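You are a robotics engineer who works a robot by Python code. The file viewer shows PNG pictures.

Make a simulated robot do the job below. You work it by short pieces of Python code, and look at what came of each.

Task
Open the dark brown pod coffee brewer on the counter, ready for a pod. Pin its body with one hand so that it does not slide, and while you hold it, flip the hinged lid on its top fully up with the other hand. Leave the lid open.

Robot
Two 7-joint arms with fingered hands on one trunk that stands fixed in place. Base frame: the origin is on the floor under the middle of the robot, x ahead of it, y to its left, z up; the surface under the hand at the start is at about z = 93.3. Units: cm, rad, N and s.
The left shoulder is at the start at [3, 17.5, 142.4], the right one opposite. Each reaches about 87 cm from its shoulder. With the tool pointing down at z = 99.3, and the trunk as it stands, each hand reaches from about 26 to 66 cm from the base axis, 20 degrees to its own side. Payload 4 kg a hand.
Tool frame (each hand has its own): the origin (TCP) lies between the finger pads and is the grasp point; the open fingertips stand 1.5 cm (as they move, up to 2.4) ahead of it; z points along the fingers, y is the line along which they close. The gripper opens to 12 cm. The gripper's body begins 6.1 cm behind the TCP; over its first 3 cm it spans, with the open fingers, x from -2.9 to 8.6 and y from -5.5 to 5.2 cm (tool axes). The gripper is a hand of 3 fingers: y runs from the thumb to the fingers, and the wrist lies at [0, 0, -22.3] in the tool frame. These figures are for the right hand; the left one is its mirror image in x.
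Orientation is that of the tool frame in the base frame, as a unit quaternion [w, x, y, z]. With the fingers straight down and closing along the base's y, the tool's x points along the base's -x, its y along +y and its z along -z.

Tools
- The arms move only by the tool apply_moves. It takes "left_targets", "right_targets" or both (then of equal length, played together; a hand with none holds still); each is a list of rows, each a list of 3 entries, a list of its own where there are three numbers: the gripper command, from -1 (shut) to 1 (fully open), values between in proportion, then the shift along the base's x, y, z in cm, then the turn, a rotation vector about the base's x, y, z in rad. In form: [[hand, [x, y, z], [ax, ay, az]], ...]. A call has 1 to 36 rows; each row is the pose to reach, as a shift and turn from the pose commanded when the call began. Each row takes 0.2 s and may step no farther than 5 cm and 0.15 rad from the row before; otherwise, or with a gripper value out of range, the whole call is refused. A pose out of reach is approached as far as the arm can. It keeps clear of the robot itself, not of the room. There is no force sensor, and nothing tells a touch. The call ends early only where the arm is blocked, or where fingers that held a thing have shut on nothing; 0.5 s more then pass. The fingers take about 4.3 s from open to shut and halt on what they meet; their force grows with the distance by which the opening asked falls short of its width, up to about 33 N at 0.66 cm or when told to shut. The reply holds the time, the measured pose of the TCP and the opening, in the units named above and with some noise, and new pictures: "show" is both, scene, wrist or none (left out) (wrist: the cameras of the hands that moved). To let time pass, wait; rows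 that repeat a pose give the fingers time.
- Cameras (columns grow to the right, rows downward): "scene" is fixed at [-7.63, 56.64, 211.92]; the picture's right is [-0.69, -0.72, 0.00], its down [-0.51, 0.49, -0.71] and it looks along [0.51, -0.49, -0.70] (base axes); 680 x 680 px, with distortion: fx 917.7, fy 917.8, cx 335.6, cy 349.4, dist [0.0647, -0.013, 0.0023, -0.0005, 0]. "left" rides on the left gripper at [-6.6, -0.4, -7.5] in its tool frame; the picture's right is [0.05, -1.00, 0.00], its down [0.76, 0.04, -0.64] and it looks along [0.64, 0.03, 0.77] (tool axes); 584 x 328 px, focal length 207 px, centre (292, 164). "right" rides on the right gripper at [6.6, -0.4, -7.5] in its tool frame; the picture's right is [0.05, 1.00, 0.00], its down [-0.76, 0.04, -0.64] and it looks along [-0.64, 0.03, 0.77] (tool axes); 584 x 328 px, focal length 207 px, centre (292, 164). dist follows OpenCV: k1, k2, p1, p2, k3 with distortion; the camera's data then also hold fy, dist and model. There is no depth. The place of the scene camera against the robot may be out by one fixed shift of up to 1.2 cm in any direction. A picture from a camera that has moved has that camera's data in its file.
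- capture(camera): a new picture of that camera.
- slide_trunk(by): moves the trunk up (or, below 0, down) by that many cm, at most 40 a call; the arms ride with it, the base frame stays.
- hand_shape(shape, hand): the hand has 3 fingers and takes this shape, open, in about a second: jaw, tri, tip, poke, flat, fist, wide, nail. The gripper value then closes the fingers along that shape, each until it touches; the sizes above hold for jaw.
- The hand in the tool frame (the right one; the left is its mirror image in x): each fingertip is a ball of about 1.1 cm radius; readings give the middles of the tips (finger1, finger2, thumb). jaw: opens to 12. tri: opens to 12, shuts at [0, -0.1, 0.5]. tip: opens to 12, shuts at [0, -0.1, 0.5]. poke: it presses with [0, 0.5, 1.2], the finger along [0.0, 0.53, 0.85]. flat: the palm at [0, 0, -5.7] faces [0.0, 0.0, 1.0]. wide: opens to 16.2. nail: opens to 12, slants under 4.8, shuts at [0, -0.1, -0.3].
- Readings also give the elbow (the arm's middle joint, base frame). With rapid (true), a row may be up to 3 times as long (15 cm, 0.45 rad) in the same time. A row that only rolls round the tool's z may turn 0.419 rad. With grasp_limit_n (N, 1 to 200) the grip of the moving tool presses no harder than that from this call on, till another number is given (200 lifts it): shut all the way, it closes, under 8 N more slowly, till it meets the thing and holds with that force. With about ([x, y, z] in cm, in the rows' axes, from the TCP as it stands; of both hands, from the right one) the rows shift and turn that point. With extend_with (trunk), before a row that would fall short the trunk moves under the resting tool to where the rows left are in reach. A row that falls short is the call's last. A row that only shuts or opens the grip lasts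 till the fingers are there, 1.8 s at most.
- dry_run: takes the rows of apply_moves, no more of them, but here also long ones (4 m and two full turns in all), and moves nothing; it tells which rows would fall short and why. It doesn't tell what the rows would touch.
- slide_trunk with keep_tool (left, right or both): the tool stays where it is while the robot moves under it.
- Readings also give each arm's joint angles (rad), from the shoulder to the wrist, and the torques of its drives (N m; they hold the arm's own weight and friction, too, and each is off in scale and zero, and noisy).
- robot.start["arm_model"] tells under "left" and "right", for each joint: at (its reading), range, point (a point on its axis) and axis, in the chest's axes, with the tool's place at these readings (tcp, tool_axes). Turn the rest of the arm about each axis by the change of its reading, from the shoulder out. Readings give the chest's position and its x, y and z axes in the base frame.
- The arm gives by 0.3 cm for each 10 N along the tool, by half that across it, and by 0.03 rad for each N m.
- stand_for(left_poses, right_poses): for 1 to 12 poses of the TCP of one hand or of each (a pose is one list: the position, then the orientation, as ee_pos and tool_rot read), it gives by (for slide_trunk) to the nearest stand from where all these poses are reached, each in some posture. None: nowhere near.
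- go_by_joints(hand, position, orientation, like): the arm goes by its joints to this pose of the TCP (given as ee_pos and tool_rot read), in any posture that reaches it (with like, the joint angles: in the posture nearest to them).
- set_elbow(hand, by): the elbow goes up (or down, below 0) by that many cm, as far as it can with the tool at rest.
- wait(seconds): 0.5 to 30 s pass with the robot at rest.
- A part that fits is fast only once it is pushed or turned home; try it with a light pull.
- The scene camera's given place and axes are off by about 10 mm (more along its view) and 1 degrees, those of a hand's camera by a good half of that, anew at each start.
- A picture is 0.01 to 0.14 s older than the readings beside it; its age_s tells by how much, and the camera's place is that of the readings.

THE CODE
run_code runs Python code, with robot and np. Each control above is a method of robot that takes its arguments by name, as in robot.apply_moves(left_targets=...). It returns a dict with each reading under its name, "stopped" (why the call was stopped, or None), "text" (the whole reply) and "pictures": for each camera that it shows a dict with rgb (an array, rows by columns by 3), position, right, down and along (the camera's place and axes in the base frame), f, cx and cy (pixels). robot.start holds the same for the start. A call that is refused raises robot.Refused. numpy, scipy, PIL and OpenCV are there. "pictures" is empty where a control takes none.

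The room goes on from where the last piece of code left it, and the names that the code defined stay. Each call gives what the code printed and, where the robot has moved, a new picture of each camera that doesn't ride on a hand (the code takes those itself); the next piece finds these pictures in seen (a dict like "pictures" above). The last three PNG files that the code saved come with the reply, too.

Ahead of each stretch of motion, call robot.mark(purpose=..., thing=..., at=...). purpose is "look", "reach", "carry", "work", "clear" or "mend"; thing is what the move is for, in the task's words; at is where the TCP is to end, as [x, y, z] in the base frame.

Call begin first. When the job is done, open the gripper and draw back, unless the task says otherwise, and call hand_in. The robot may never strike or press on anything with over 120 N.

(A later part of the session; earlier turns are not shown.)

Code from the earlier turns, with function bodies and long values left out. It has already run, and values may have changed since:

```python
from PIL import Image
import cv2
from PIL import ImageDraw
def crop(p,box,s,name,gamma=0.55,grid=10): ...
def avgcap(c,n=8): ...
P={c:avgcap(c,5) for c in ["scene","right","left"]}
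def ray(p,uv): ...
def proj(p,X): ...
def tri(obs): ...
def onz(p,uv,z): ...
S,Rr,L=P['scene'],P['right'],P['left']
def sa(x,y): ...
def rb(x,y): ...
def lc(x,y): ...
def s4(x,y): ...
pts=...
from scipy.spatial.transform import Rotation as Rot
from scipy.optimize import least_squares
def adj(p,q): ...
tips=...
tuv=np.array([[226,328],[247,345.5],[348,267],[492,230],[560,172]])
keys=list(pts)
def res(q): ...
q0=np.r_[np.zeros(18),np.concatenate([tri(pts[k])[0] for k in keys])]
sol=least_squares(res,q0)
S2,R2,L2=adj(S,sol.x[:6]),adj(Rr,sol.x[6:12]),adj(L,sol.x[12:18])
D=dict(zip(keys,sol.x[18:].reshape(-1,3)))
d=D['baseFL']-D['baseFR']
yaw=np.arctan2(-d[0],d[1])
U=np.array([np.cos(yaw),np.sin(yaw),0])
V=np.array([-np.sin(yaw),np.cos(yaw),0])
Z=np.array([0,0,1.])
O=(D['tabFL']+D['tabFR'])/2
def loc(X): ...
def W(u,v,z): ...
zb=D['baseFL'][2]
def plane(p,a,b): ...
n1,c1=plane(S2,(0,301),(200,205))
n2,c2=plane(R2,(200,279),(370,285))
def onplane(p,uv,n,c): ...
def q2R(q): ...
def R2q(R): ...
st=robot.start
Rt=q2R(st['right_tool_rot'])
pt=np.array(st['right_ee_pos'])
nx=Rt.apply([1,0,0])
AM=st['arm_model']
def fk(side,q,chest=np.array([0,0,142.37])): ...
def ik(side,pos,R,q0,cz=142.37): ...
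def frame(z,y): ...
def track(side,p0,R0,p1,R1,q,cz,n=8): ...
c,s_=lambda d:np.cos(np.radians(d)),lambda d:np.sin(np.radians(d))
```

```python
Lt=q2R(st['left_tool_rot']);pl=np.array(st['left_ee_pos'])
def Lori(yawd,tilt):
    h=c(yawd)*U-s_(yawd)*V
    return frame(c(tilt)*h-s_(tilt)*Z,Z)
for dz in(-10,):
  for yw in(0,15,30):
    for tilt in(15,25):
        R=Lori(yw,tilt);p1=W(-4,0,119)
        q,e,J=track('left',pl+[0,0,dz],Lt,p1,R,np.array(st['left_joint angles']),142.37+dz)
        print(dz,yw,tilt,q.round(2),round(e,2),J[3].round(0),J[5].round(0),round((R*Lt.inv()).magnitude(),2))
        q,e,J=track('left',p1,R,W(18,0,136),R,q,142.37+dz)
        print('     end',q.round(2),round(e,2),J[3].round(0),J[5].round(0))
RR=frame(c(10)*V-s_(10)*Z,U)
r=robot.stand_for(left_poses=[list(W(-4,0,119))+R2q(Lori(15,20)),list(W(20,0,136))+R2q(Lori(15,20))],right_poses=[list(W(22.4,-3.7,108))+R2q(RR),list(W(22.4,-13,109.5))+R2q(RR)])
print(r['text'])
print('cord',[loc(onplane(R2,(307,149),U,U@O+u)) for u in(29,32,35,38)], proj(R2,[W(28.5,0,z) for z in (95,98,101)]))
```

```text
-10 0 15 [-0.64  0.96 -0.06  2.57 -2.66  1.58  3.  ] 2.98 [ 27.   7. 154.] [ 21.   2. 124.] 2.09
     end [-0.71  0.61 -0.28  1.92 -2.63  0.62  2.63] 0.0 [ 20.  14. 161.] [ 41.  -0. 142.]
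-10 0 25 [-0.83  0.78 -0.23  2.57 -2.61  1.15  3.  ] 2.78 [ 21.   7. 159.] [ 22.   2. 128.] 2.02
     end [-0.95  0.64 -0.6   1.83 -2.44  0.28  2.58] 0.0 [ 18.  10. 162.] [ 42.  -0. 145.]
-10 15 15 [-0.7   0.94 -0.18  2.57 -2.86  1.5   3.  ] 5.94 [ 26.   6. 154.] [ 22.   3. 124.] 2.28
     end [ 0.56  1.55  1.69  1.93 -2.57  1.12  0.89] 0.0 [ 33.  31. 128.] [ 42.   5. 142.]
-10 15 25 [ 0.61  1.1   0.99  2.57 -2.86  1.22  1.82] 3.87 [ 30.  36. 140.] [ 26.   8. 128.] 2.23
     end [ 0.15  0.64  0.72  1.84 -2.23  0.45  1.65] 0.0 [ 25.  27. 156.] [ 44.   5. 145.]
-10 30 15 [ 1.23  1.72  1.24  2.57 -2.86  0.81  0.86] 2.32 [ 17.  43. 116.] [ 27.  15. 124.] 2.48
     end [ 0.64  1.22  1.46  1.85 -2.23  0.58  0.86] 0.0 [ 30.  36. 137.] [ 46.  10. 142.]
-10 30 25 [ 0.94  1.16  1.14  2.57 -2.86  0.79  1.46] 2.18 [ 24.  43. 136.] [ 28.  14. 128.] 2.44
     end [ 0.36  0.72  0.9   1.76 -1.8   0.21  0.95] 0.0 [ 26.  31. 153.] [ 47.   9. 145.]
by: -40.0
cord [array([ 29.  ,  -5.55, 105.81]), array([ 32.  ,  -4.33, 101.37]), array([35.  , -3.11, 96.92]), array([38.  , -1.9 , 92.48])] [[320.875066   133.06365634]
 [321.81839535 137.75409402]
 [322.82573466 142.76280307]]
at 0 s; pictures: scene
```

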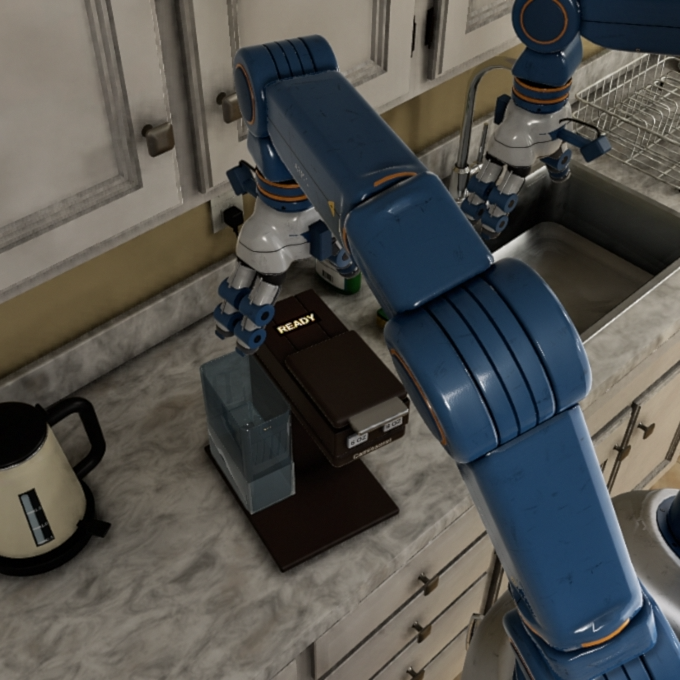

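```python
for dz in(0,-7):
  for yw in(40,55,70):
    for tilt in(15,30):
        R=Lori(yw,tilt);p1=W(-2,4,119)
        q,e,J=track('left',pl+[0,0,dz],Lt,p1,R,np.array(st['left_joint angles']),142.37+dz)
        print(dz,yw,tilt,q.round(2),round(e,2),J[3].round(0),J[5].round(0),round((R*Lt.inv()).magnitude(),2))
        q,e,J=track('left',p1,R,W(18,0,136),Lori(25,15),q,142.37+dz)
        print('     end',q.round(2),round(e,2),J[3].round(0),J[5].round(0))
def row(g,p,R,p0,R0):return [float(g),[float(x) for x in p-p0],[float(x) for x in (R*R0.inv()).as_rotvec()]]
for yw in(40,55):
    r=robot.dry_run(left_targets=[row(1,p,R,pl,Lt) for p,R in[(W(-2,4,119),Lori(yw,25)),(W(.7,1,119),Lori(yw,25)),(W(18,0,136),Lori(25,15))]])
    print(r['text'])
    r=robot.stand_for(left_poses=[list(W(-2,4,119))+R2q(Lori(yw,25)),list(W(20,0,136))+R2q(Lori(25,15))],right_poses=[list(W(22.4,-3.7,109))+R2q(RR),list(W(22.4,-13,110.5))+R2q(RR)])
    print(r['text'])
r=robot.dry_run(right_targets=[row(1,p,RR,pt,Rt) for p in[W(22.4,-13,110.5),W(22.4,-3.7,109)]]);print(r['text'])
```

```text
0 40 15 [ 1.36  1.62  1.02  2.32 -2.86  0.28  0.72] 0.0 [ 13.  46. 128.] [ 30.  20. 125.] 2.62
     end [ 0.71  1.54  1.43  1.93 -2.62  0.72  0.93] 0.0 [ 31.  36. 136.] [ 44.   8. 142.]
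0 40 30 [ 1.1   1.28  0.96  2.38 -2.86  0.44  1.1 ] 0.0 [ 20.  46. 140.] [ 31.  19. 130.] 2.57
     end [ 0.66  1.33  1.26  1.93 -2.73  0.62  1.26] 0.0 [ 31.  36. 143.] [ 44.   8. 142.]
0 55 15 [ 1.19  1.38  0.93  2.16 -2.86 -0.12  0.85] 0.0 [ 18.  47. 136.] [ 34.  23. 125.] 2.82
     end [ 0.68  1.41  1.33  1.93 -2.68  0.66  1.12] 0.0 [ 31.  36. 140.] [ 44.   8. 142.]
0 55 30 [-0.28  0.95 -0.58  2.23 -1.27 -1.14  0.07] 0.0 [ 31.  18. 161.] [ 35.  21. 130.] 2.79
     end [-0.56  0.8  -0.46  1.93 -0.57 -0.82  0.28] 0.0 [ 26.  13. 166.] [ 44.   8. 142.]
0 70 15 [ 0.09  1.02 -0.29  1.97 -1.71 -1.23  0.11] 0.0 [ 33.  26. 155.] [ 40.  25. 125.] 3.03
     end [-0.34  0.75 -0.17  1.93 -0.53 -0.73  0.07] 0.0 [ 27.  18. 166.] [ 44.   8. 142.]
0 70 30 [ 0.48  0.88  0.28  2.05 -2.1  -0.57  0.42] 0.0 [ 28.  35. 156.] [ 40.  23. 130.] 3.02
     end [ 0.04  0.77  0.3   1.93 -0.39 -0.61 -0.34] 0.0 [ 29.  25. 163.] [ 44.   8. 142.]
-7 40 15 [ 1.29  1.43  1.15  2.44 -2.86  0.35  0.96] 0.0 [ 15.  48. 128.] [ 30.  20. 125.] 2.62
     end [ 0.63  1.24  1.39  1.91 -2.48  0.65  1.11] 0.0 [ 31.  36. 140.] [ 44.   8. 142.]
-7 40 30 [ 1.03  1.    1.04  2.45 -2.86  0.38  1.39] 0.0 [ 21.  45. 143.] [ 31.  19. 130.] 2.57
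     end [ 0.56  1.01  1.17  1.91 -2.64  0.51  1.5 ] 0.0 [ 29.  35. 147.] [ 44.   8. 142.]
-7 55 15 [ 1.18  1.22  1.06  2.27 -2.86 -0.09  1.03] 0.0 [ 18.  47. 135.] [ 34.  23. 125.] 2.82
     end [ 0.6   1.12  1.28  1.91 -2.54  0.58  1.29] 0.0 [ 30.  36. 143.] [ 44.   8. 142.]
-7 55 30 [-0.11  0.63 -0.32  2.29 -1.44 -0.85  0.19] 0.0 [ 25.  25. 159.] [ 35.  21. 130.] 2.79
     end [-0.45  0.61 -0.24  1.91 -0.61 -0.59  0.22] 0.0 [ 23.  18. 162.] [ 44.   8. 142.]
-7 70 15 [ 0.08  0.81 -0.24  2.06 -1.77 -1.17  0.24] 0.0 [ 29.  27. 154.] [ 40.  25. 125.] 3.03
     end [-0.4   0.61 -0.19  1.91 -0.59 -0.57  0.17] 0.0 [ 23.  19. 162.] [ 44.   8. 142.]
-7 70 30 [ 1.07  1.19  1.19  2.11 -0.76  0.5  -1.02] 0.0 [ 21.  46. 137.] [ 40.  23. 130.] 3.02
     end [ 0.25  0.7   0.65  1.91 -0.08 -0.41 -0.71] 0.0 [ 26.  29. 156.] [ 44.   8. 142.]
left hand would fall short: row 1 (row 1: joint 4 at its end (1 is at the shoulder); short by 14.0 cm and 0.995 rad; another posture of the arm reaches the last pose; with extend_with the robot looks for a place from which the rows are in reach)
left fingertips at the last pose, as now bent (base frame): [[62.4, -7.2, 142.8], [64.2, -4.8, 142.7], [60.2, -3.7, 129.0]]
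by: -20.0
every row is in reach
left fingertips at the last pose, as now bent (base frame): [[62.4, -7.2, 142.8], [64.2, -4.8, 142.7], [60.2, -3.7, 129.0]]
by: -20.0
right hand would fall short: row 1, 2 (row 1: the arm is stretched; short by 3.1 cm and 0.14 rad; the last pose is in reach with the trunk moved by -5.0 cm; with extend_with the robot looks for a place from which the rows are in reach)
right fingertips at the last pose, as now bent (base frame): [[71.9, -9.9, 110.4], [71.8, -10.4, 107.5], [57.9, -7.4, 109.0]]
at 0 s; pictures: scene
```

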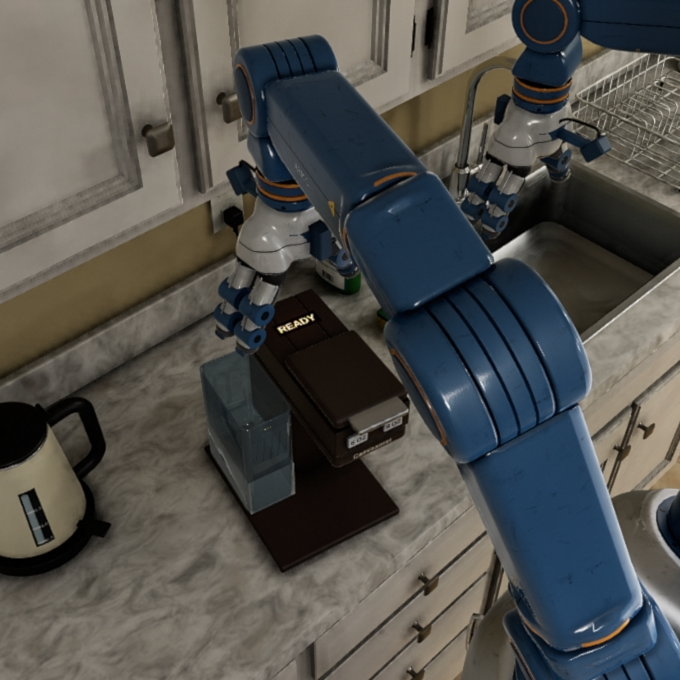

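```python
G=W(22.45,-3.7,108.5)
robot.mark(purpose="reach",thing="body of the pod coffee brewer",at=[float(x) for x in G])
r=robot.slide_trunk(by=-10)
r=robot.hand_shape(shape="wide",hand="right");print(r['text'])
last=r
def pose(r,side):return np.array(r[side+'_ee_pos'],float),q2R(r[side+'_tool_rot'])
def ease(n,a=.25):
    t=(np.arange(n)+.5)/n;w=np.minimum(1,np.minimum(t,1-t)/a+.15);return np.cumsum(w)/w.sum()
def bez(Pts,s):
    Pts=[np.array(p,float) for p in Pts]
    while len(Pts)>1:Pts=[a+(b-a)*s for a,b in zip(Pts,Pts[1:])]
    return Pts[0]
def slerp(R0,R1,s):return Rot.from_rotvec((R1*R0.inv()).as_rotvec()*s)*R0
boxes={'head':([2.5,-5.9,112.9],[28.6,5.9,120.4]),'lid':([0,-5.5,120.4],[16.6,5.5,122.5]),'tower':([16.5,-5.8,93],[28.5,5.8,113]),'tank':([13,6,95],[27,14.2,116]),'btn':([1.9,-4.5,116.3],[2.6,4.5,119])}
def clear(X,skip=()):
    X=np.atleast_2d(X)-O;l=np.stack([X@U,X@V,X[:,2]],1)
    return min((round(float(np.linalg.norm(np.maximum(0,np.maximum(np.array(a)-l,l-np.array(b))),axis=1).min()),1),k) for k,(a,b) in boxes.items() if k not in skip)
handR=np.array([[x,y,z] for x in(-3.2,3.2) for y,z in[(-10.4,0),(10.2,0),(-5.5,-7),(5.5,-7)]]+[[8.6,0,-7.5],[0,0,-22.3]])
p0,R0=pose(r,'right');pre=G-10*RR.apply([0,0,1])
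path=[(bez([p0,(p0+pre)/2+[2,-6,0],pre],s),slerp(R0,RR,s)) for s in ease(20)]
print([clear(R.apply(handR)+p) for p,R in path])
rowsR=[row(1,p,R,p0,R0) for p,R in path]
print(robot.dry_run(right_targets=rowsR+[row(1,G,RR,p0,R0)])['text'])
```

```text
time: 2.7
left_ee_pos: [42.23, 14.8, 143.49]
left_tool_rot: [0.0, 0.001, 1.0, 0.001]
left_gripper_width: 12.02
left_shape: jaw
left_fingertips: [[-1.53, 7.02, 0.49], [1.5, 7.1, 0.47], [-0.08, -7.19, 0.29]]
left_joint angles: [-0.372, 0.216, -0.04, 1.515, -0.321, 1.531, 1.936]
left_joint torques: [-3.67, -6.26, 1.93, -6.33, 0.05, -0.04, -0.01]
left_elbow: [12.96, 24.82, 163.77]
right_ee_pos: [40.67, -18.57, 140.1]
right_tool_rot: [0.0, -0.001, 1.0, 0.0]
right_gripper_width: 15.97
right_shape: wide
right_fingertips: [[1.5, 8.96, -0.89], [-1.53, 9.01, -0.91], [0.01, -9.02, -1.17]]
right_joint angles: [-0.223, 0.136, 0.019, 1.681, -0.346, 1.421, -1.258]
right_joint torques: [-3.15, -5.36, 2.53, -9.05, 0.06, 0.04, 0.07]
right_elbow: [10.82, -26.83, 163.6]
trunk travel left (down, up): [-38.6, 15.4]
chest position: [0.07, -0.01, 132.44]
chest axes: [[1.0, 0.0, -0.0003], [0.0, 1.0, 0.0], [0.0003, 0.0, 1.0]]
[(17.4, 'lid'), (16.9, 'lid'), (16.0, 'lid'), (15.0, 'lid'), (13.6, 'lid'), (12.3, 'lid'), (11.0, 'lid'), (9.7, 'lid'), (9.0, 'lid'), (8.8, 'head'), (7.9, 'head'), (7.4, 'head'), (7.2, 'head'), (6.4, 'head'), (6.2, 'head'), (6.6, 'head'), (7.2, 'head'), (7.6, 'head'), (7.5, 'head'), (7.1, 'head')]
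every row is in reach
right fingertips at the last pose, as now bent (base frame): [[73.8, -11.6, 110.1], [73.7, -12.1, 107.2], [56.0, -8.4, 108.7]]
at 3 s; pictures: scene
```

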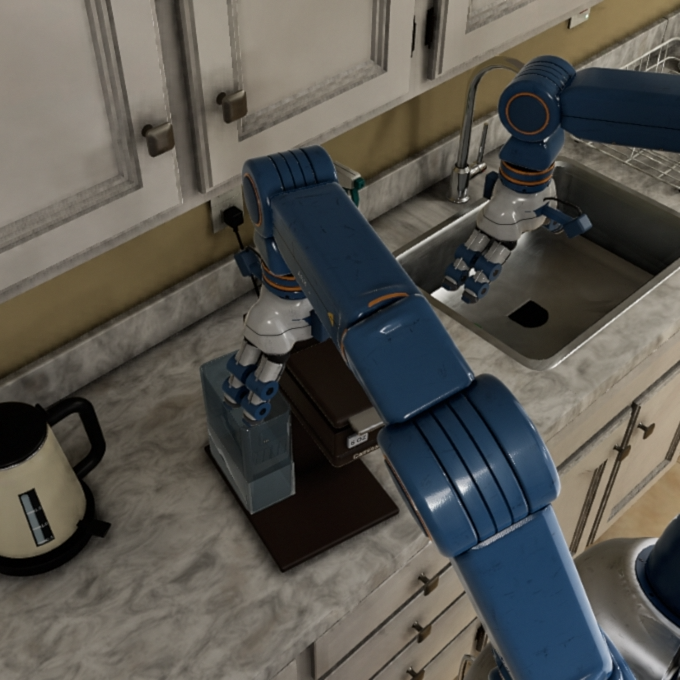

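```python
Rb=avgcap('right',4);Lb=avgcap('left',4)
r=robot.apply_moves(right_targets=rowsR);print(r['text']);last=r
Rc=avgcap('right',4)
def overlay(p,name,s=2,gamma=.5,extra=None,bx=None):
    a=(255*(p['rgb']/255.)**gamma).astype(np.uint8);im=Image.fromarray(a);im=im.resize((im.width*s,im.height*s),Image.BICUBIC);d=ImageDraw.Draw(im)
    def seg(A,B,col):
        X=np.linspace(A,B,20);X=X[(X-p['position'])@p['along']>.5]
        if len(X)>1:d.line([tuple((q+.5)*s) for q in proj(p,X)],fill=col)
    for k,(a,b) in (boxes if bx is None else bx).items():
        C=[(i,j,l) for i in(0,1) for j in(0,1) for l in(0,1)];f=lambda c_:W(*[(a,b)[c_[i]][i] for i in range(3)])
        for c1 in C:
            for c2 in C:
                if c1<c2 and sum(x!=y for x,y in zip(c1,c2))==1:seg(f(c1),f(c2),(0,255,0))
    for A,B in extra or []:seg(A,B,(255,0,0))
    im.save(name)
overlay(Rb,'a.png');overlay(Rc,'b.png')
```

```text
time: 7.3
left_ee_pos: [42.23, 14.79, 143.48]
left_tool_rot: [0.0, 0.001, 1.0, 0.001]
left_gripper_width: 12.02
left_shape: jaw
left_fingertips: [[-1.53, 7.02, 0.49], [1.5, 7.1, 0.47], [-0.08, -7.19, 0.29]]
left_joint angles: [-0.372, 0.216, -0.04, 1.515, -0.321, 1.531, 1.936]
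left_joint torques: [-3.76, -6.29, 1.73, -6.3, 0.04, -0.09, 0.05]
left_elbow: [12.96, 24.82, 163.77]
right_ee_pos: [63.11, -18.62, 110.17]
right_tool_rot: [-0.406, 0.596, 0.48, 0.499]
right_gripper_width: 16.19
right_shape: wide
right_fingertips: [[1.49, 9.11, -1.0], [-1.46, 9.09, -1.03], [-0.03, -9.26, -1.32]]
right_joint angles: [0.497, 1.398, 0.112, 0.682, 0.913, 1.468, -0.6]
right_joint torques: [-7.2, -14.1, 3.02, -6.57, 1.37, 0.87, 0.01]
right_elbow: [32.59, -32.66, 129.26]
right joints allow a turn about the tool's z of: [3.665, -2.443]
trunk travel left (down, up): [-38.6, 15.4]
chest position: [0.07, -0.01, 132.44]
chest axes: [[1.0, 0.0, -0.0003], [0.0, 1.0, 0.0], [0.0003, 0.0, 1.0]]
at 7 s; pictures: scene, a.png, b.png
```

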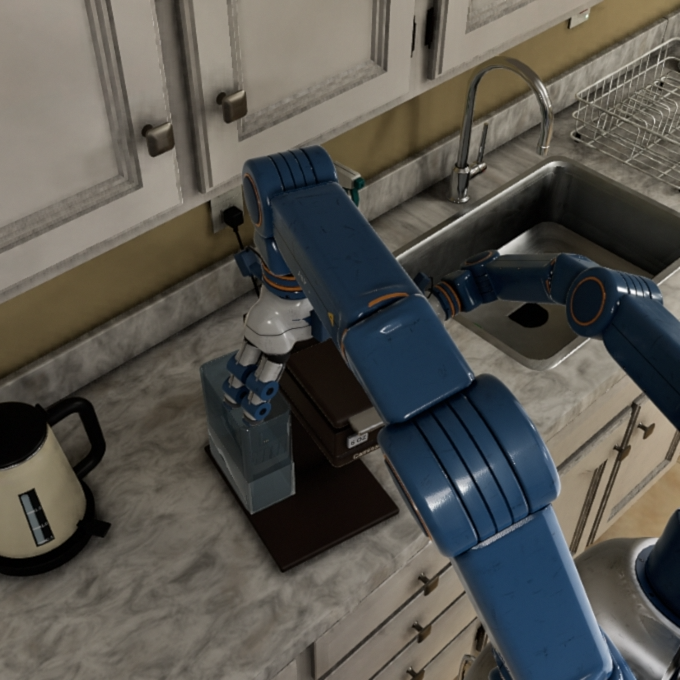

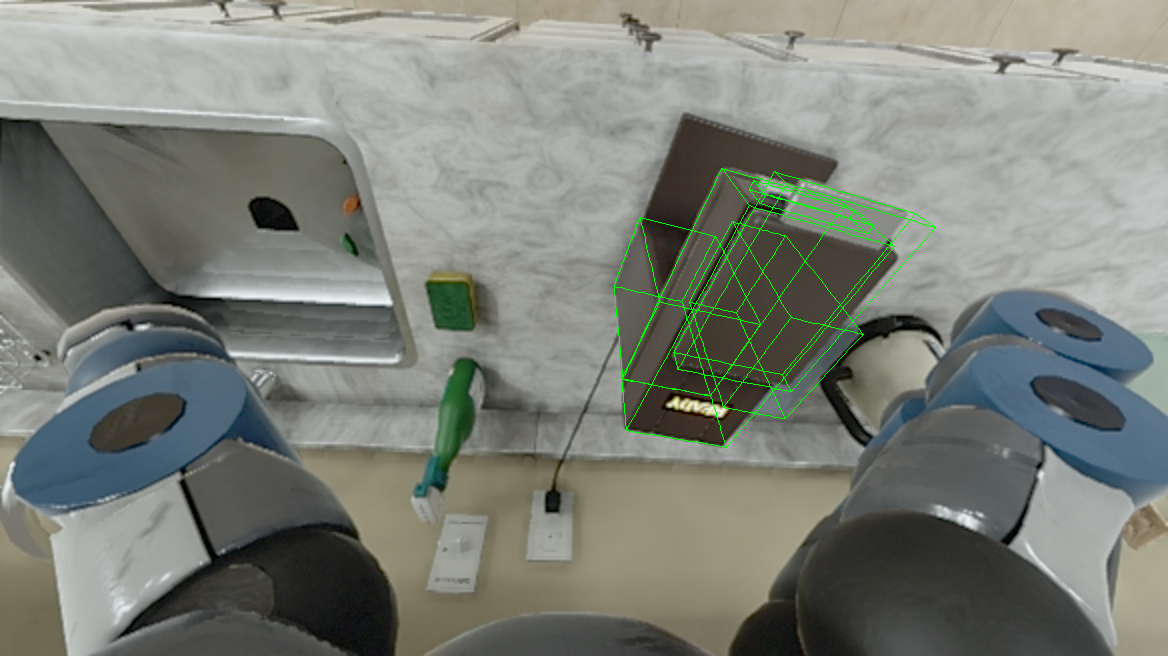

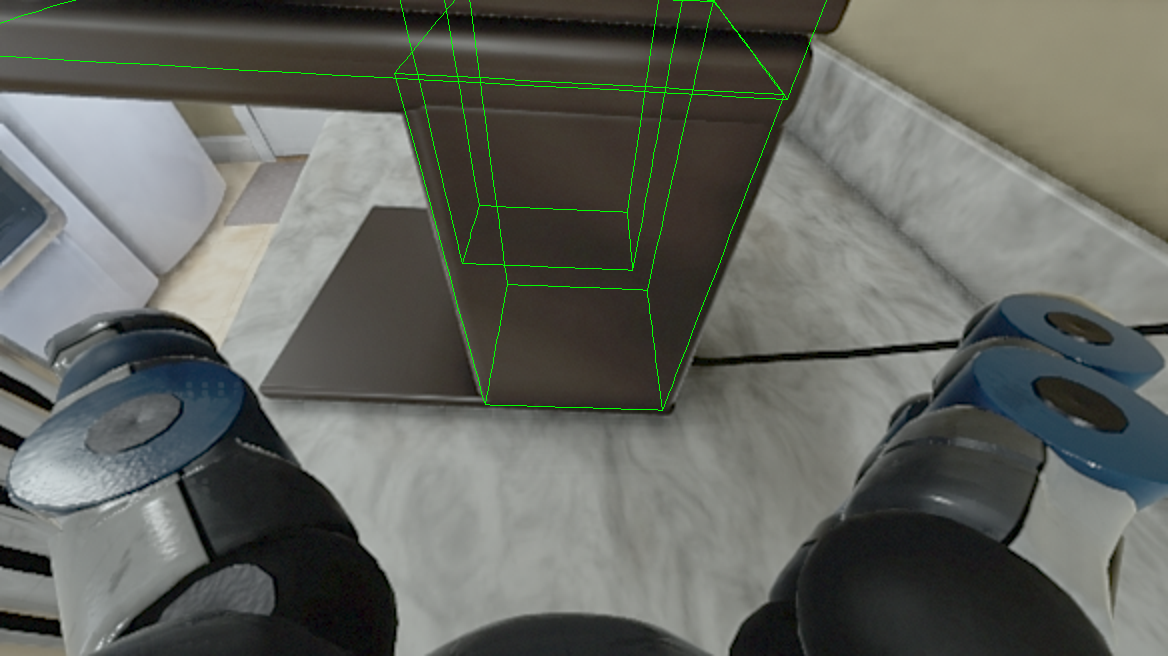

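```python
e=[loc(onplane(Rc,(x/2-.5,y/2-.5),V,V@O-5.5)) for x,y in[(428,208),(748,215),(403,120),(783,125)]];print(e)
uc=(e[0][0]+e[1][0])/2;print(uc)
assert abs(uc-22.5)<.5
G=W(uc,-4.1,108.3)
robot.mark(purpose="reach",thing="body of the pod coffee brewer",at=[float(x) for x in G])
cmdR=pre.copy()
rows=[row(1,cmdR+(G-cmdR)*s,RR,cmdR,RR) for s in ease(7,.4)]+[row(-1,G,RR,cmdR,RR)]
r=robot.apply_moves(right_targets=rows,grasp_limit_n=25);print(r['text']);last=r;cmdR=G.copy()
Rd=avgcap('right',3);overlay(Rd,'b.png',bx={'base':([2.44,-5.6,93.3],[28.7,14.7,95.44])})
```

```text
[array([ 16.24,  -5.5 , 108.07]), array([ 29.04,  -5.5 , 108.42]), array([ 16.23,  -5.5 , 111.48]), array([ 28.98,  -5.5 , 111.96])]
22.64
time: 10.4
left_ee_pos: [42.24, 14.75, 143.48]
left_tool_rot: [0.0, 0.001, 1.0, 0.001]
left_gripper_width: 12.02
left_shape: jaw
left_fingertips: [[-1.53, 7.02, 0.49], [1.5, 7.1, 0.47], [-0.08, -7.19, 0.29]]
left_joint angles: [-0.372, 0.216, -0.04, 1.515, -0.321, 1.531, 1.936]
left_joint torques: [-3.96, -6.34, 1.79, -6.42, 0.03, -0.04, 0.03]
left_elbow: [12.96, 24.82, 163.77]
right_ee_pos: [65.18, -9.69, 108.25]
right_tool_rot: [-0.405, 0.597, 0.48, 0.499]
right_gripper_width: 15.75
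right_shape: wide
right_fingertips: [[1.54, 9.06, -0.89], [-1.56, 8.44, -0.43], [0.06, -9.0, -1.03]]
right_joint angles: [0.382, 1.471, 0.154, 0.7, 0.937, 1.311, -0.614]
right_joint torques: [-8.81, -13.35, 3.95, -5.58, 1.32, 1.09, -0.01]
right_elbow: [34.2, -28.72, 128.11]
right joints allow a turn about the tool's z of: [3.665, -2.443]
trunk travel left (down, up): [-38.6, 15.4]
chest position: [0.08, -0.05, 132.43]
chest axes: [[1.0, 0.0, -0.0004], [0.0, 1.0, 0.0003], [0.0004, -0.0003, 1.0]]
at 10 s; pictures: scene, b.png
```

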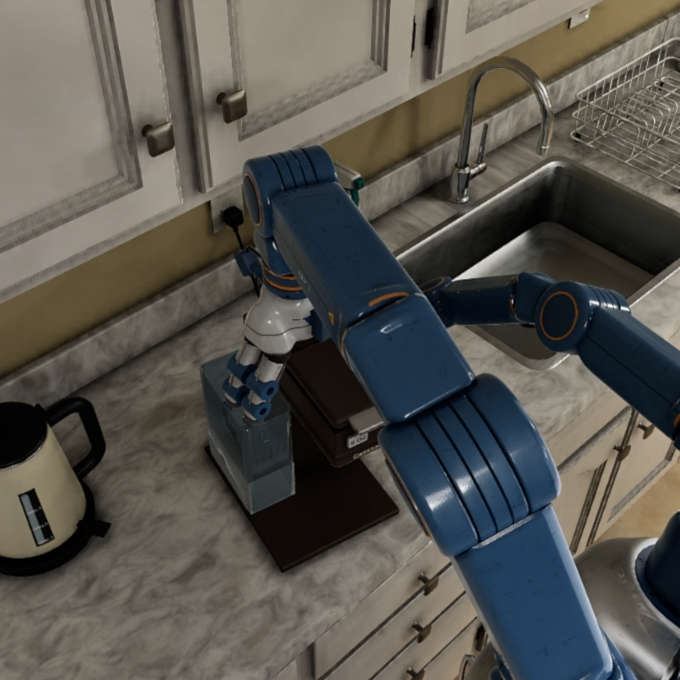

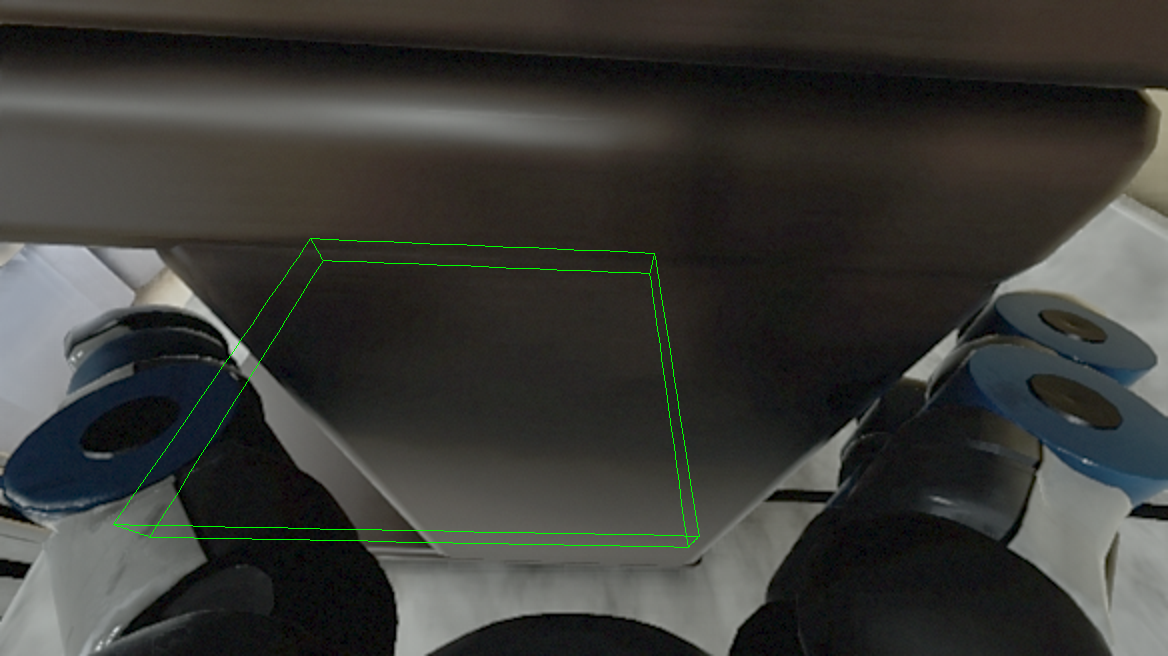

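```python
r=robot.capture(camera='right');print(r['text'])
Sd=avgcap('scene',5)
def shift(a,b,box):
    g=lambda p:cv2.cvtColor(p['rgb'].astype(np.float32),cv2.COLOR_RGB2GRAY)[box[1]:box[3],box[0]:box[2]]
    w=np.eye(2,3,dtype=np.float32);_,w=cv2.findTransformECC(g(a),g(b),w,cv2.MOTION_TRANSLATION);return w[:,2].round(2)
print(shift(S,Sd,(265,550,305,585)),shift(S,Sd,(380,495,408,525)),shift(S,Sd,(10,480,110,570)))
crop(Rd,(0,100,200,300),5,'a.png',gamma=.4,grid=20);crop(Rd,(384,100,584,300),5,'b.png',gamma=.4,grid=20)
pt2,Rt2=pose(last,'right');nx=Rt2.apply([1,0,0])
for uv,x in[((536,163),2.7),((537,200),2.7),((65,213),1.3)]:
    print(Rt2.inv().apply(onplane(Rd,uv,nx,nx@pt2+x)-pt2).round(2))
# tower corners from two views
for a,b in[(((428,208),(403,120)),((245,340),(440,553))),(((748,215),(783,125)),((950,335),(705,555)))]:
    n1,c1=plane(Rc,*[(x/2-.5,y/2-.5) for x,y in a]);n2,c2=plane(Rd,*[(x/2-.5,y/2-.5) for x,y in b])
    X=np.linalg.solve([n1,n2,Z],[c1,c2,108.3]);print(loc(X),Rt2.inv().apply(X-pt2).round(2))
```

```text
taken
[ 0.24 -0.13] [-1.1   0.24] [-0.02 -0.01]
[ 2.7   8.05 -2.42]
[ 2.7   6.54 -4.05]
[ 1.3  -6.51 -3.94]
[ 16.42  -5.93 108.3 ] [-0.27 -6.17 -1.67]
[ 28.64  -6.34 108.3 ] [-0.28  6.05 -2.05]
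at 10 s; pictures: a.png, b.png
```

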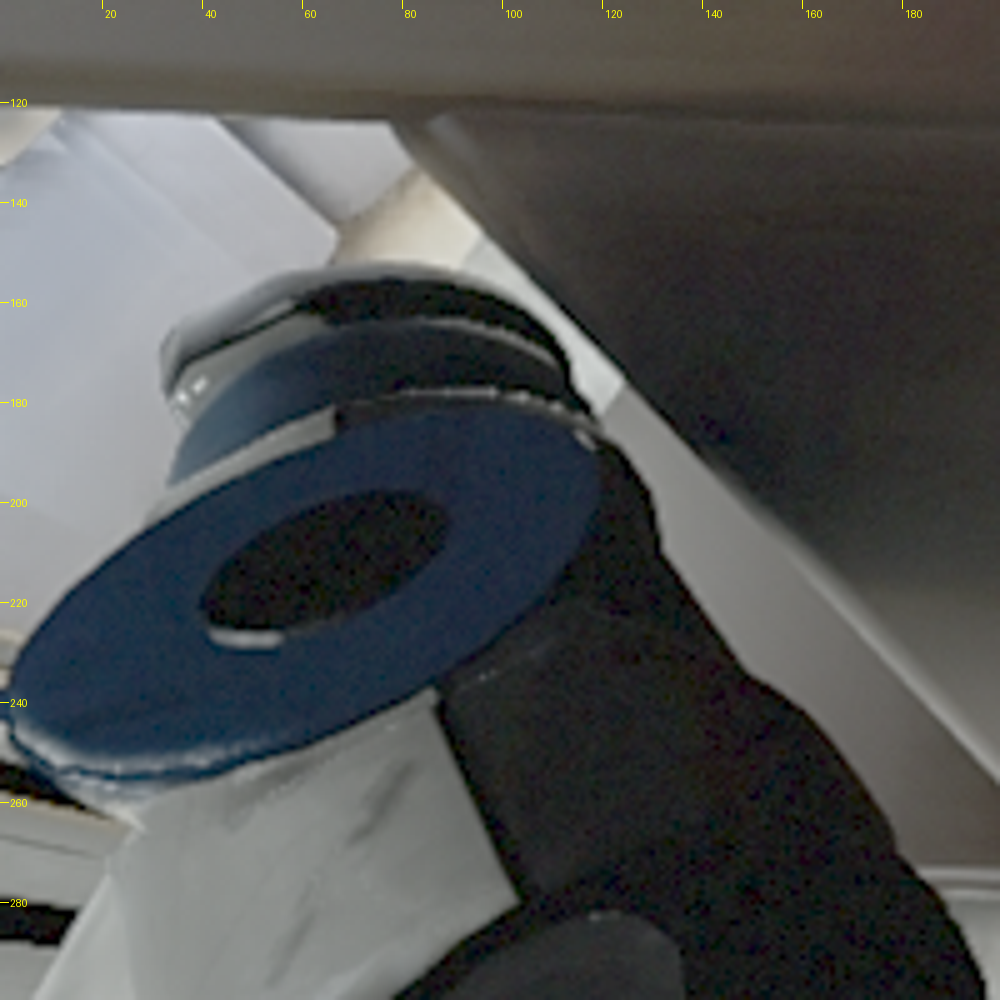

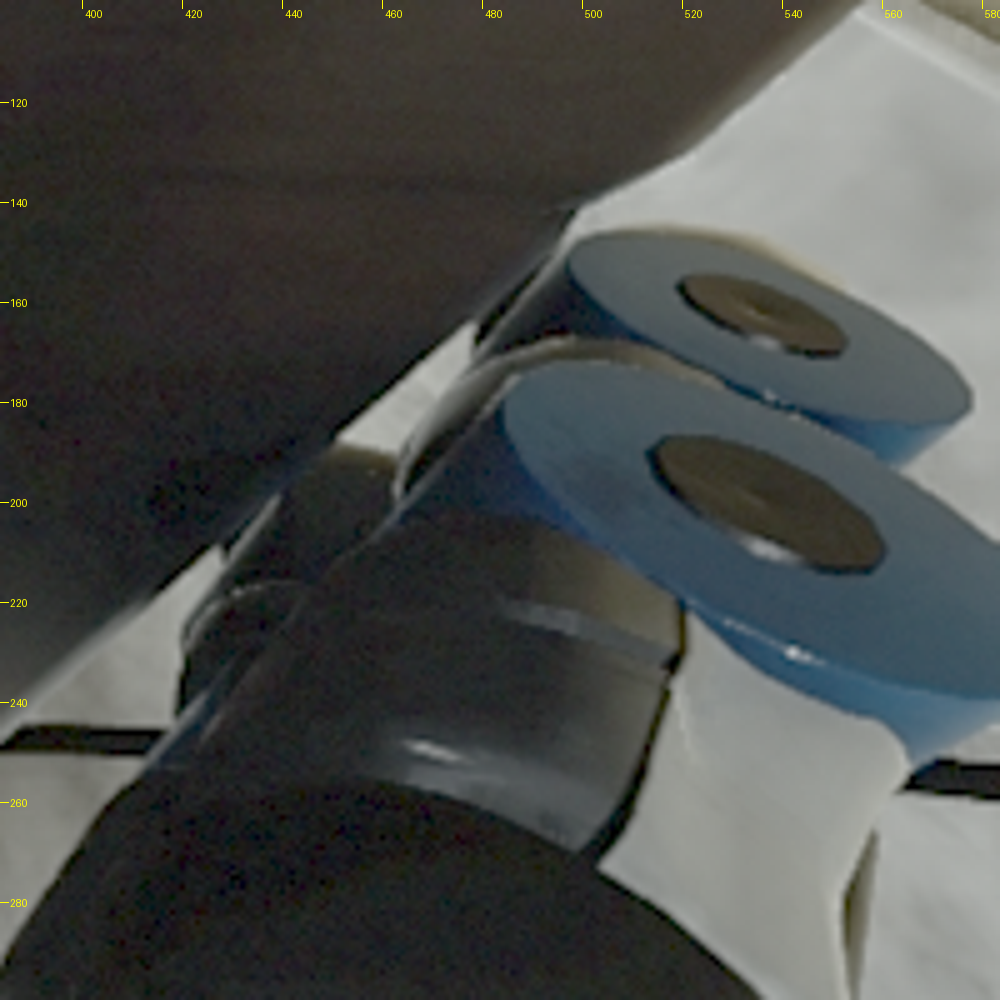

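```python
G2=G-[0,0,.3]
robot.mark(purpose="work",thing="pin the body of the brewer",at=[float(x) for x in G2])
r=robot.apply_moves(right_targets=[row(-1,G2,RR,cmdR,RR)]);cmdR=G2.copy()
def show(r,side):
    print(r['time'],r['stopped'],*[f"{k}: {r[side+'_'+k]}" for k in('ee_pos','tool_rot','gripper_width','fingertips','joint angles','joint torques','elbow')],r['chest position'],sep='\n  ')
show(r,'right');print(cmdR)
robot.mark(purpose="reach",thing="tab of the hinged lid",at=[float(x) for x in W(.6,1,119.5)])
r=robot.hand_shape(shape="poke",hand="left");show(r,'left');show(r,'right');last=r
Se=avgcap('scene',4);Le=avgcap('left',3)
crop(Se,(200,260,370,440),6,'a.png');overlay(Le,'b.png')
```

```text
10.9
  None
  ee_pos: [65.31, -9.77, 108.28]
  tool_rot: [-0.404, 0.596, 0.48, 0.501]
  gripper_width: 15.74
  fingertips: [[1.61, 8.96, -0.88], [-1.56, 8.44, -0.43], [0.06, -9.0, -1.03]]
  joint angles: [0.382, 1.478, 0.154, 0.689, 0.937, 1.311, -0.616]
  joint torques: [-9.1, -10.64, 2.46, -4.58, 0.13, 0.91, 0.14]
  elbow: [34.16, -28.64, 127.65]
  [0.01, -0.07, 132.44]
[ 65.25642146  -9.54839497 108.        ]
12.5
  None
  ee_pos: [42.23, 14.74, 143.51]
  tool_rot: [0.0, 0.001, 1.0, 0.001]
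  gripper_width: 0.0
  fingertips: [[-1.44, 2.53, -1.49], [1.47, 2.63, -1.4], [0.05, 0.12, 0.08]]
  joint angles: [-0.372, 0.216, -0.04, 1.515, -0.321, 1.531, 1.936]
  joint torques: [-3.57, -6.19, 1.77, -6.32, -0.02, -0.01, 0.02]
  elbow: [12.96, 24.82, 163.77]
  [0.04, -0.06, 132.44]
12.5
  None
  ee_pos: [65.32, -9.77, 108.27]
  tool_rot: [-0.404, 0.596, 0.48, 0.5]
  gripper_width: 15.7
  fingertips: [[1.61, 8.96, -0.88], [-1.48, 8.33, -0.4], [0.06, -9.0, -1.03]]
  joint angles: [0.382, 1.477, 0.154, 0.689, 0.935, 1.311, -0.616]
  joint torques: [-8.73, -10.86, 2.91, -3.96, 0.24, 0.74, 0.09]
  elbow: [34.16, -28.64, 127.65]
  [0.04, -0.06, 132.44]
at 13 s; pictures: scene, a.png, b.png
```

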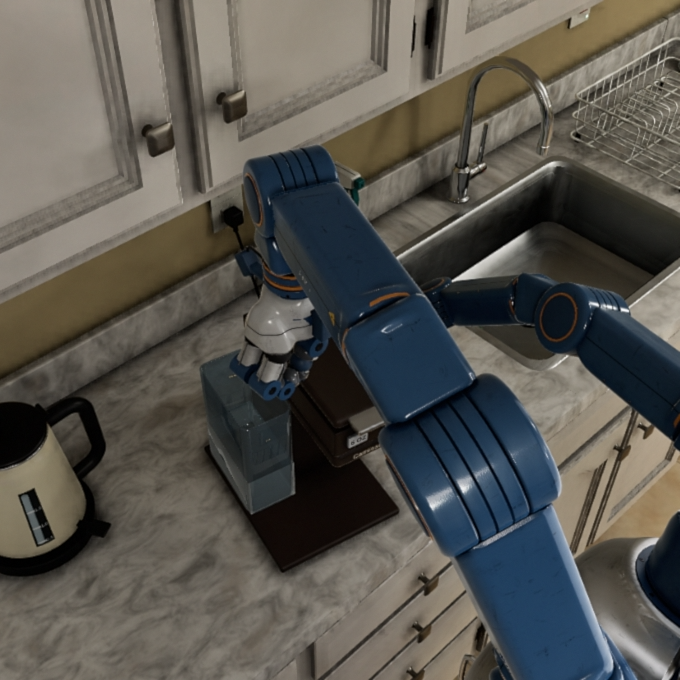

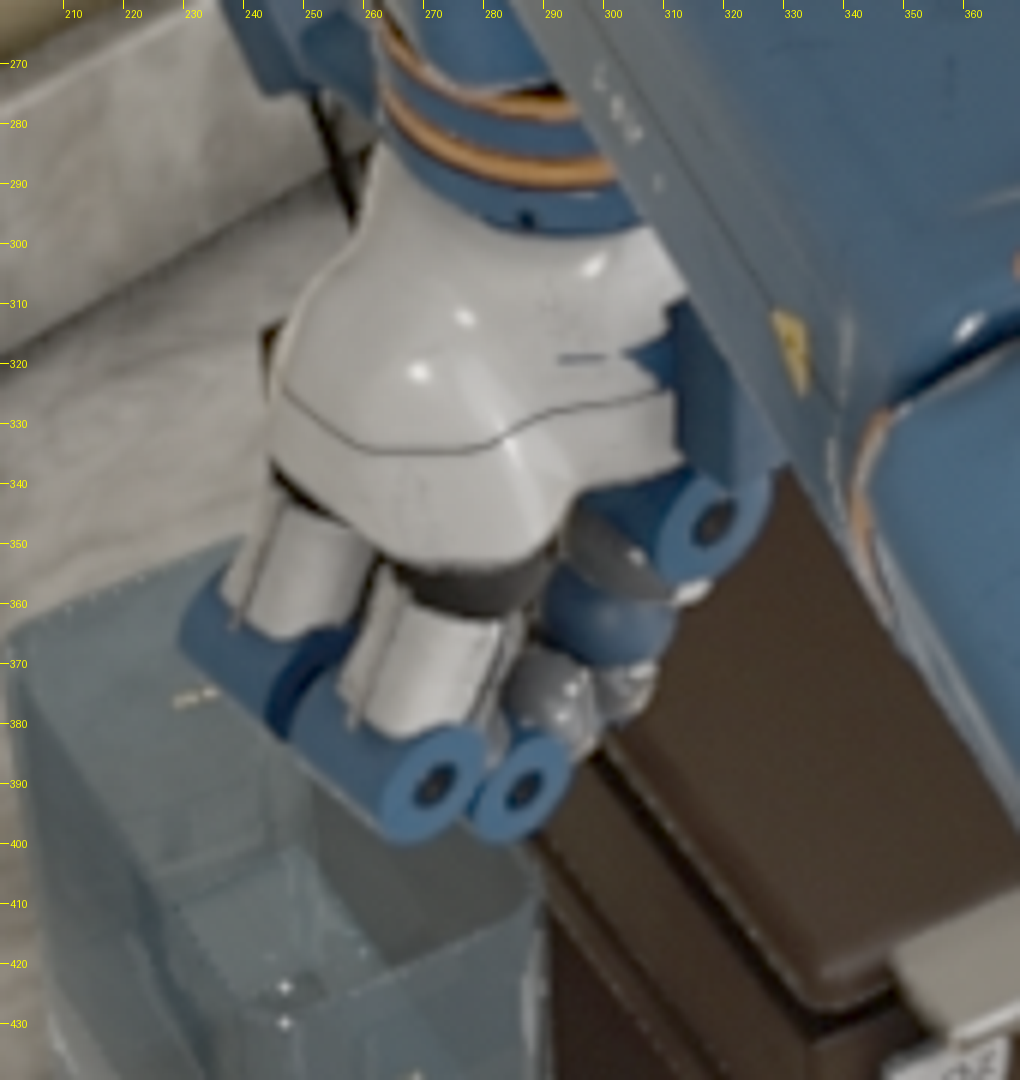

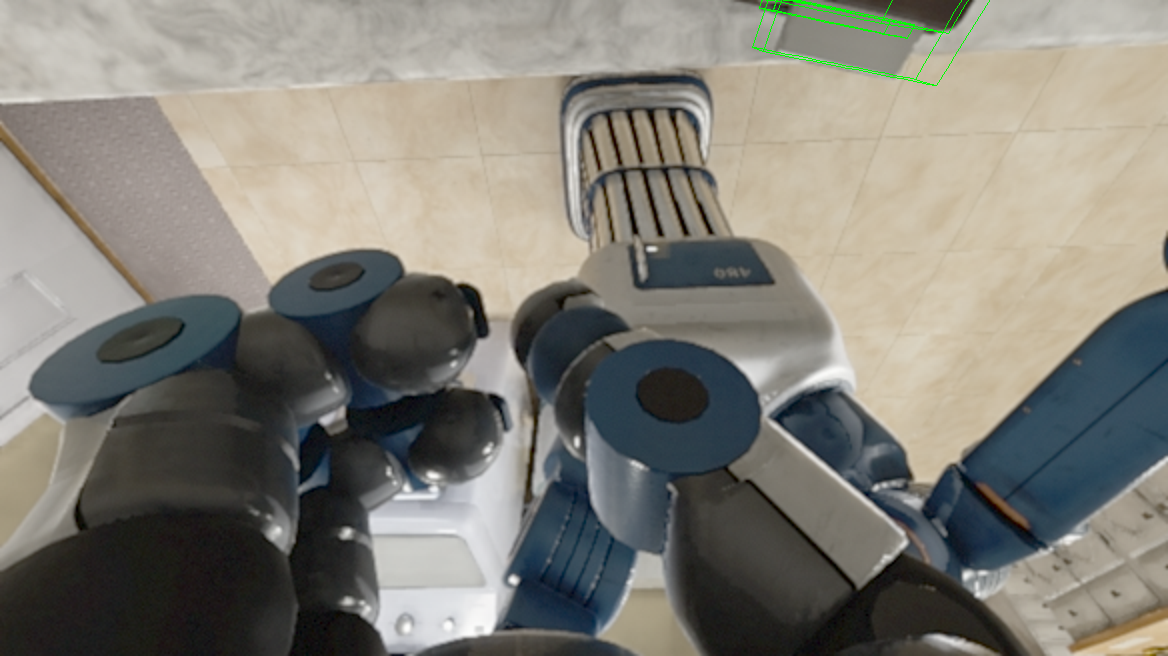

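```python
def Lo(yawd,tilt,roll):
    R=Lori(yawd,tilt);return R*Rot.from_rotvec([0,0,np.radians(roll)])
print(Lo(45,0,90).apply(np.eye(3)).round(2))
tipT=np.array([0.05,0.12,0.08])
sph=[('tip',tipT,1.1),('t3',[0,-.75,-1.25],1.2),('t2',[0,-2,-3.1],1.7),('t1',[0,-3.5,-5.5],1.9)]
for x in(-1.5,1.5):sph+=[('f',[x,2.6,-1.45],1.15),('f3',[x*1.1,4.1,-1.6],1.4),('f2',[x*1.1,5.6,-3.2],1.7),('palm',[x,3.6,-7.5],2.2),('palm',[x,-3.6,-7.8],2.2)]
sph+=[('cam',[-7.2,-.4,-8.5],2.5),('box',[4,0,-10],2.5),('wr',[0,0,-14],4),('wr',[0,0,-22.3],6)]
SP=np.array([s[1] for s in sph],float);SRad=np.array([s[2] for s in sph])
hinge=np.array([16.3,120.8])
def lidpt(u,z,th):
    du,dz=u-hinge[0],z-hinge[1];return hinge[0]+du*c(th)+dz*s_(th),hinge[1]-du*s_(th)+dz*c(th)
def bd(l,a,b):return np.linalg.norm(np.maximum(0,np.maximum(np.array(a)-l,l-np.array(b))),axis=1)
def cl(p,R,th=0):
    X=R.apply(SP)+p-O;l=np.stack([X@U,X@V,X[:,2]],1);out=[]
    for k in('head','btn','tank'):
        d=bd(l,*boxes[k])-SRad;i=d.argmin();out.append((k,sph[i][0],round(float(d[i]),1)))
    m=l.copy();m[:,0],m[:,2]=lidpt(l[:,0],l[:,2],-th)
    d=np.minimum(bd(m,[0,-3.9,121.1],[2.6,3.9,121.9]),bd(m,[2.5,-5.6,120.6],[16.5,5.6,122.5]))-SRad
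    out+=[('lid',sph[i][0],round(float(d[i]),2)) for i in d.argsort()[:3]]
    return out
pL0,RL0=pose(last,'left');qL=np.array(last['left_joint angles'])
for yw,tl,rl in[(45,5,75),(45,10,80),(50,5,70),(50,10,70),(40,5,75),(55,10,65)]:
    R=Lo(yw,tl,rl);print(yw,tl,rl,cl(W(.6,0,119.7)-R.apply(tipT),R),round((R*RL0.inv()).magnitude(),2))
    p1=W(-3,2,119.5)
    q,e,J=track('left',pL0,RL0,p1,R,qL,132.4,n=16);print('   ',q.round(2),round(e,2),J[3].round(0),J[5].round(0))
    print('   ',robot.dry_run(left_targets=[row(1,p,R_,pL0,RL0) for p,R_ in[(p1,R),(W(.6,0,119.7),R),(W(18,0,136),Rot.from_rotvec(V*.5)*R)]])['text'].split('\n')[0])
```

```text
[[ 0.    0.    1.  ]
 [-0.84 -0.54  0.  ]
 [ 0.54 -0.84  0.  ]]
45 5 75 [('head', 'tip', 0.8), ('btn', 'tip', 0.4), ('tank', 't2', 12.2), ('lid', 't2', 0.03), ('lid', 'tip', 0.3), ('lid', 't3', 0.36)] 2.61
    [ 0.24  0.76 -0.    2.44  1.98  1.22  1.57] 0.0 [ 28.  31. 151.] [ 29.  20. 121.]
    every row is in reach
45 10 80 [('head', 'tip', 0.8), ('btn', 'tip', 0.4), ('tank', 't2', 12.2), ('lid', 't2', -0.43), ('lid', 't3', 0.17), ('lid', 'tip', 0.3)] 2.52
    [ 0.19  0.7  -0.02  2.46  2.01  1.13  1.52] 0.0 [ 27.  30. 153.] [ 30.  20. 123.]
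    every row is in reach
50 5 70 [('head', 't2', 0.8), ('btn', 't2', 0.2), ('tank', 't2', 11.8), ('lid', 't2', 0.19), ('lid', 'tip', 0.3), ('lid', 't3', 0.43)] 2.61
    [ 0.24  0.76 -0.02  2.38  1.85  1.19  1.75] 0.0 [ 28.  31. 151.] [ 31.  21. 121.]
    every row is in reach
50 10 70 [('head', 't2', 0.8), ('btn', 't2', 0.2), ('tank', 't2', 11.9), ('lid', 't2', -0.09), ('lid', 'tip', 0.3), ('lid', 't3', 0.31)] 2.59
    [ 0.19  0.7  -0.04  2.4   1.87  1.1   1.79] 0.0 [ 27.  30. 153.] [ 31.  21. 123.]
    every row is in reach
40 5 75 [('head', 'tip', 0.8), ('btn', 'tip', 0.4), ('tank', 't2', 12.5), ('lid', 't2', 0.11), ('lid', 'tip', 0.3), ('lid', 't3', 0.36)] 2.67
    [0.22 0.78 0.01 2.5  2.11 1.27 1.48] 0.0 [ 28.  30. 150.] [ 28.  19. 121.]
    every row is in reach
55 10 65 [('head', 't2', 0.5), ('btn', 't2', -0.0), ('tank', 't1', 11.5), ('lid', 't2', 0.07), ('lid', 'f', 0.27), ('lid', 'tip', 0.3)] 2.59
    [ 0.19  0.7  -0.05  2.34  1.74  1.09  1.97] 0.0 [ 27.  30. 153.] [ 33.  22. 123.]
    left hand would fall short: row 3 (row 3: joint 7 at its end (1 is at the shoulder); short by 9.8 cm and 0.262 rad; another posture of the arm reaches the last pose; with extend_with the robot looks for a place from which the rows are in reach)
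at 13 s; pictures: scene
```

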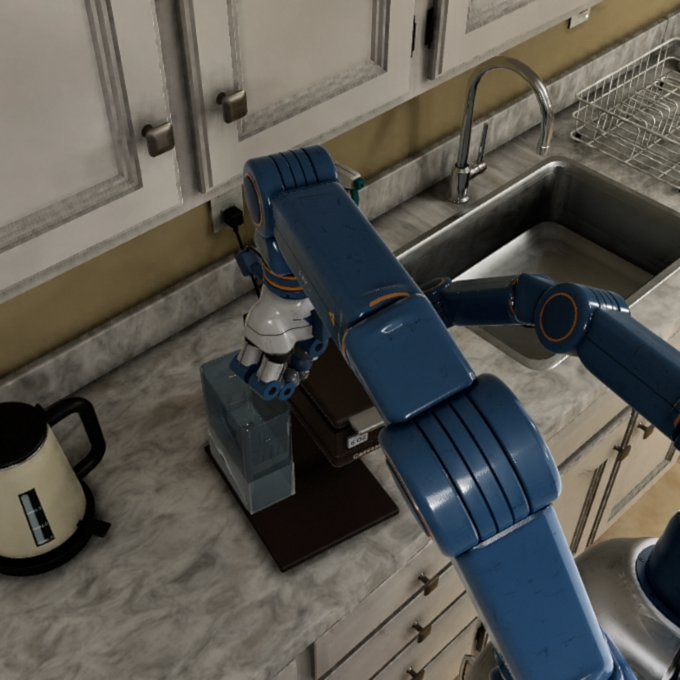

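```python
RL=Lo(46,3,72)
preL=W(-2.6,3.0,119.5)-RL.apply(tipT)
path=[(bez([pL0,W(-4,13,124),preL],s),slerp(RL0,RL,s)) for s in ease(23)]
mins=[min(x[2] for x in cl(p,R)) for p,R in path];print(mins)
rowsL=[row(1,p,R,pL0,RL0) for p,R in path]
t=robot.dry_run(left_targets=rowsL)['text'];print(t)
assert min(mins)>1 and t.startswith('every row')
r=robot.apply_moves(left_targets=rowsL);show(r,'left');show(r,'right');last=r
cmdL,cmdRL=preL.copy(),RL;print(preL)
Lf=avgcap('left',4);Sf=avgcap('scene',4)
bx2={'tab':([0,-3.9,121.1],[2.6,3.9,121.8]),'b6':([2,1.1,116.4],[2.5,4.3,118.9]),'b8':([2,-4.4,116.4],[2.5,-1.3,118.9]),'head':([2.5,-5.9,112],[28.6,5.9,120.4])}
overlay(Lf,'b.png',bx=bx2);crop(Lf,(120,0,460,260),4,'a.png',grid=20)
```

```text
[22.58, 21.81, 20.74, 19.39, 17.8, 16.18, 14.64, 13.19, 11.82, 10.53, 9.34, 8.23, 7.06, 5.96, 4.94, 4.01, 3.21, 2.55, 2.06, 1.88, 1.89, 1.93, 1.95]
every row is in reach
left fingertips at the last pose, as now bent (base frame): [[38.8, 2.7, 118.8], [39.6, 3.0, 121.7], [42.0, 2.8, 119.4]]
17.6
  None
  ee_pos: [42.17, 2.91, 119.36]
  tool_rot: [0.423, 0.682, -0.249, 0.541]
  gripper_width: 0.0
  fingertips: [[-1.51, 2.82, -1.74], [1.49, 2.82, -1.75], [0.0, -0.1, 0.24]]
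  joint angles: [0.34, 0.78, 0.054, 2.4, 1.887, 1.197, 1.641]
  joint torques: [-4.43, -9.3, 2.52, -0.31, -0.29, 1.76, 0.07]
  elbow: [27.5, 32.41, 149.55]
  [0.06, -0.07, 132.44]
17.6
  None
  ee_pos: [65.33, -9.84, 108.14]
  tool_rot: [-0.404, 0.596, 0.48, 0.5]
  gripper_width: 15.61
  fingertips: [[1.51, 8.83, -0.83], [-1.48, 8.33, -0.4], [0.06, -9.0, -1.03]]
  joint angles: [0.382, 1.478, 0.154, 0.686, 0.935, 1.314, -0.614]
  joint torques: [-9.04, -11.32, 3.13, -3.96, 0.62, 0.91, 0.06]
  elbow: [34.24, -28.74, 127.85]
  [0.06, -0.07, 132.44]
[ 42.0901308    2.78107031 119.419668  ]
at 18 s; pictures: scene, b.png, a.png
```

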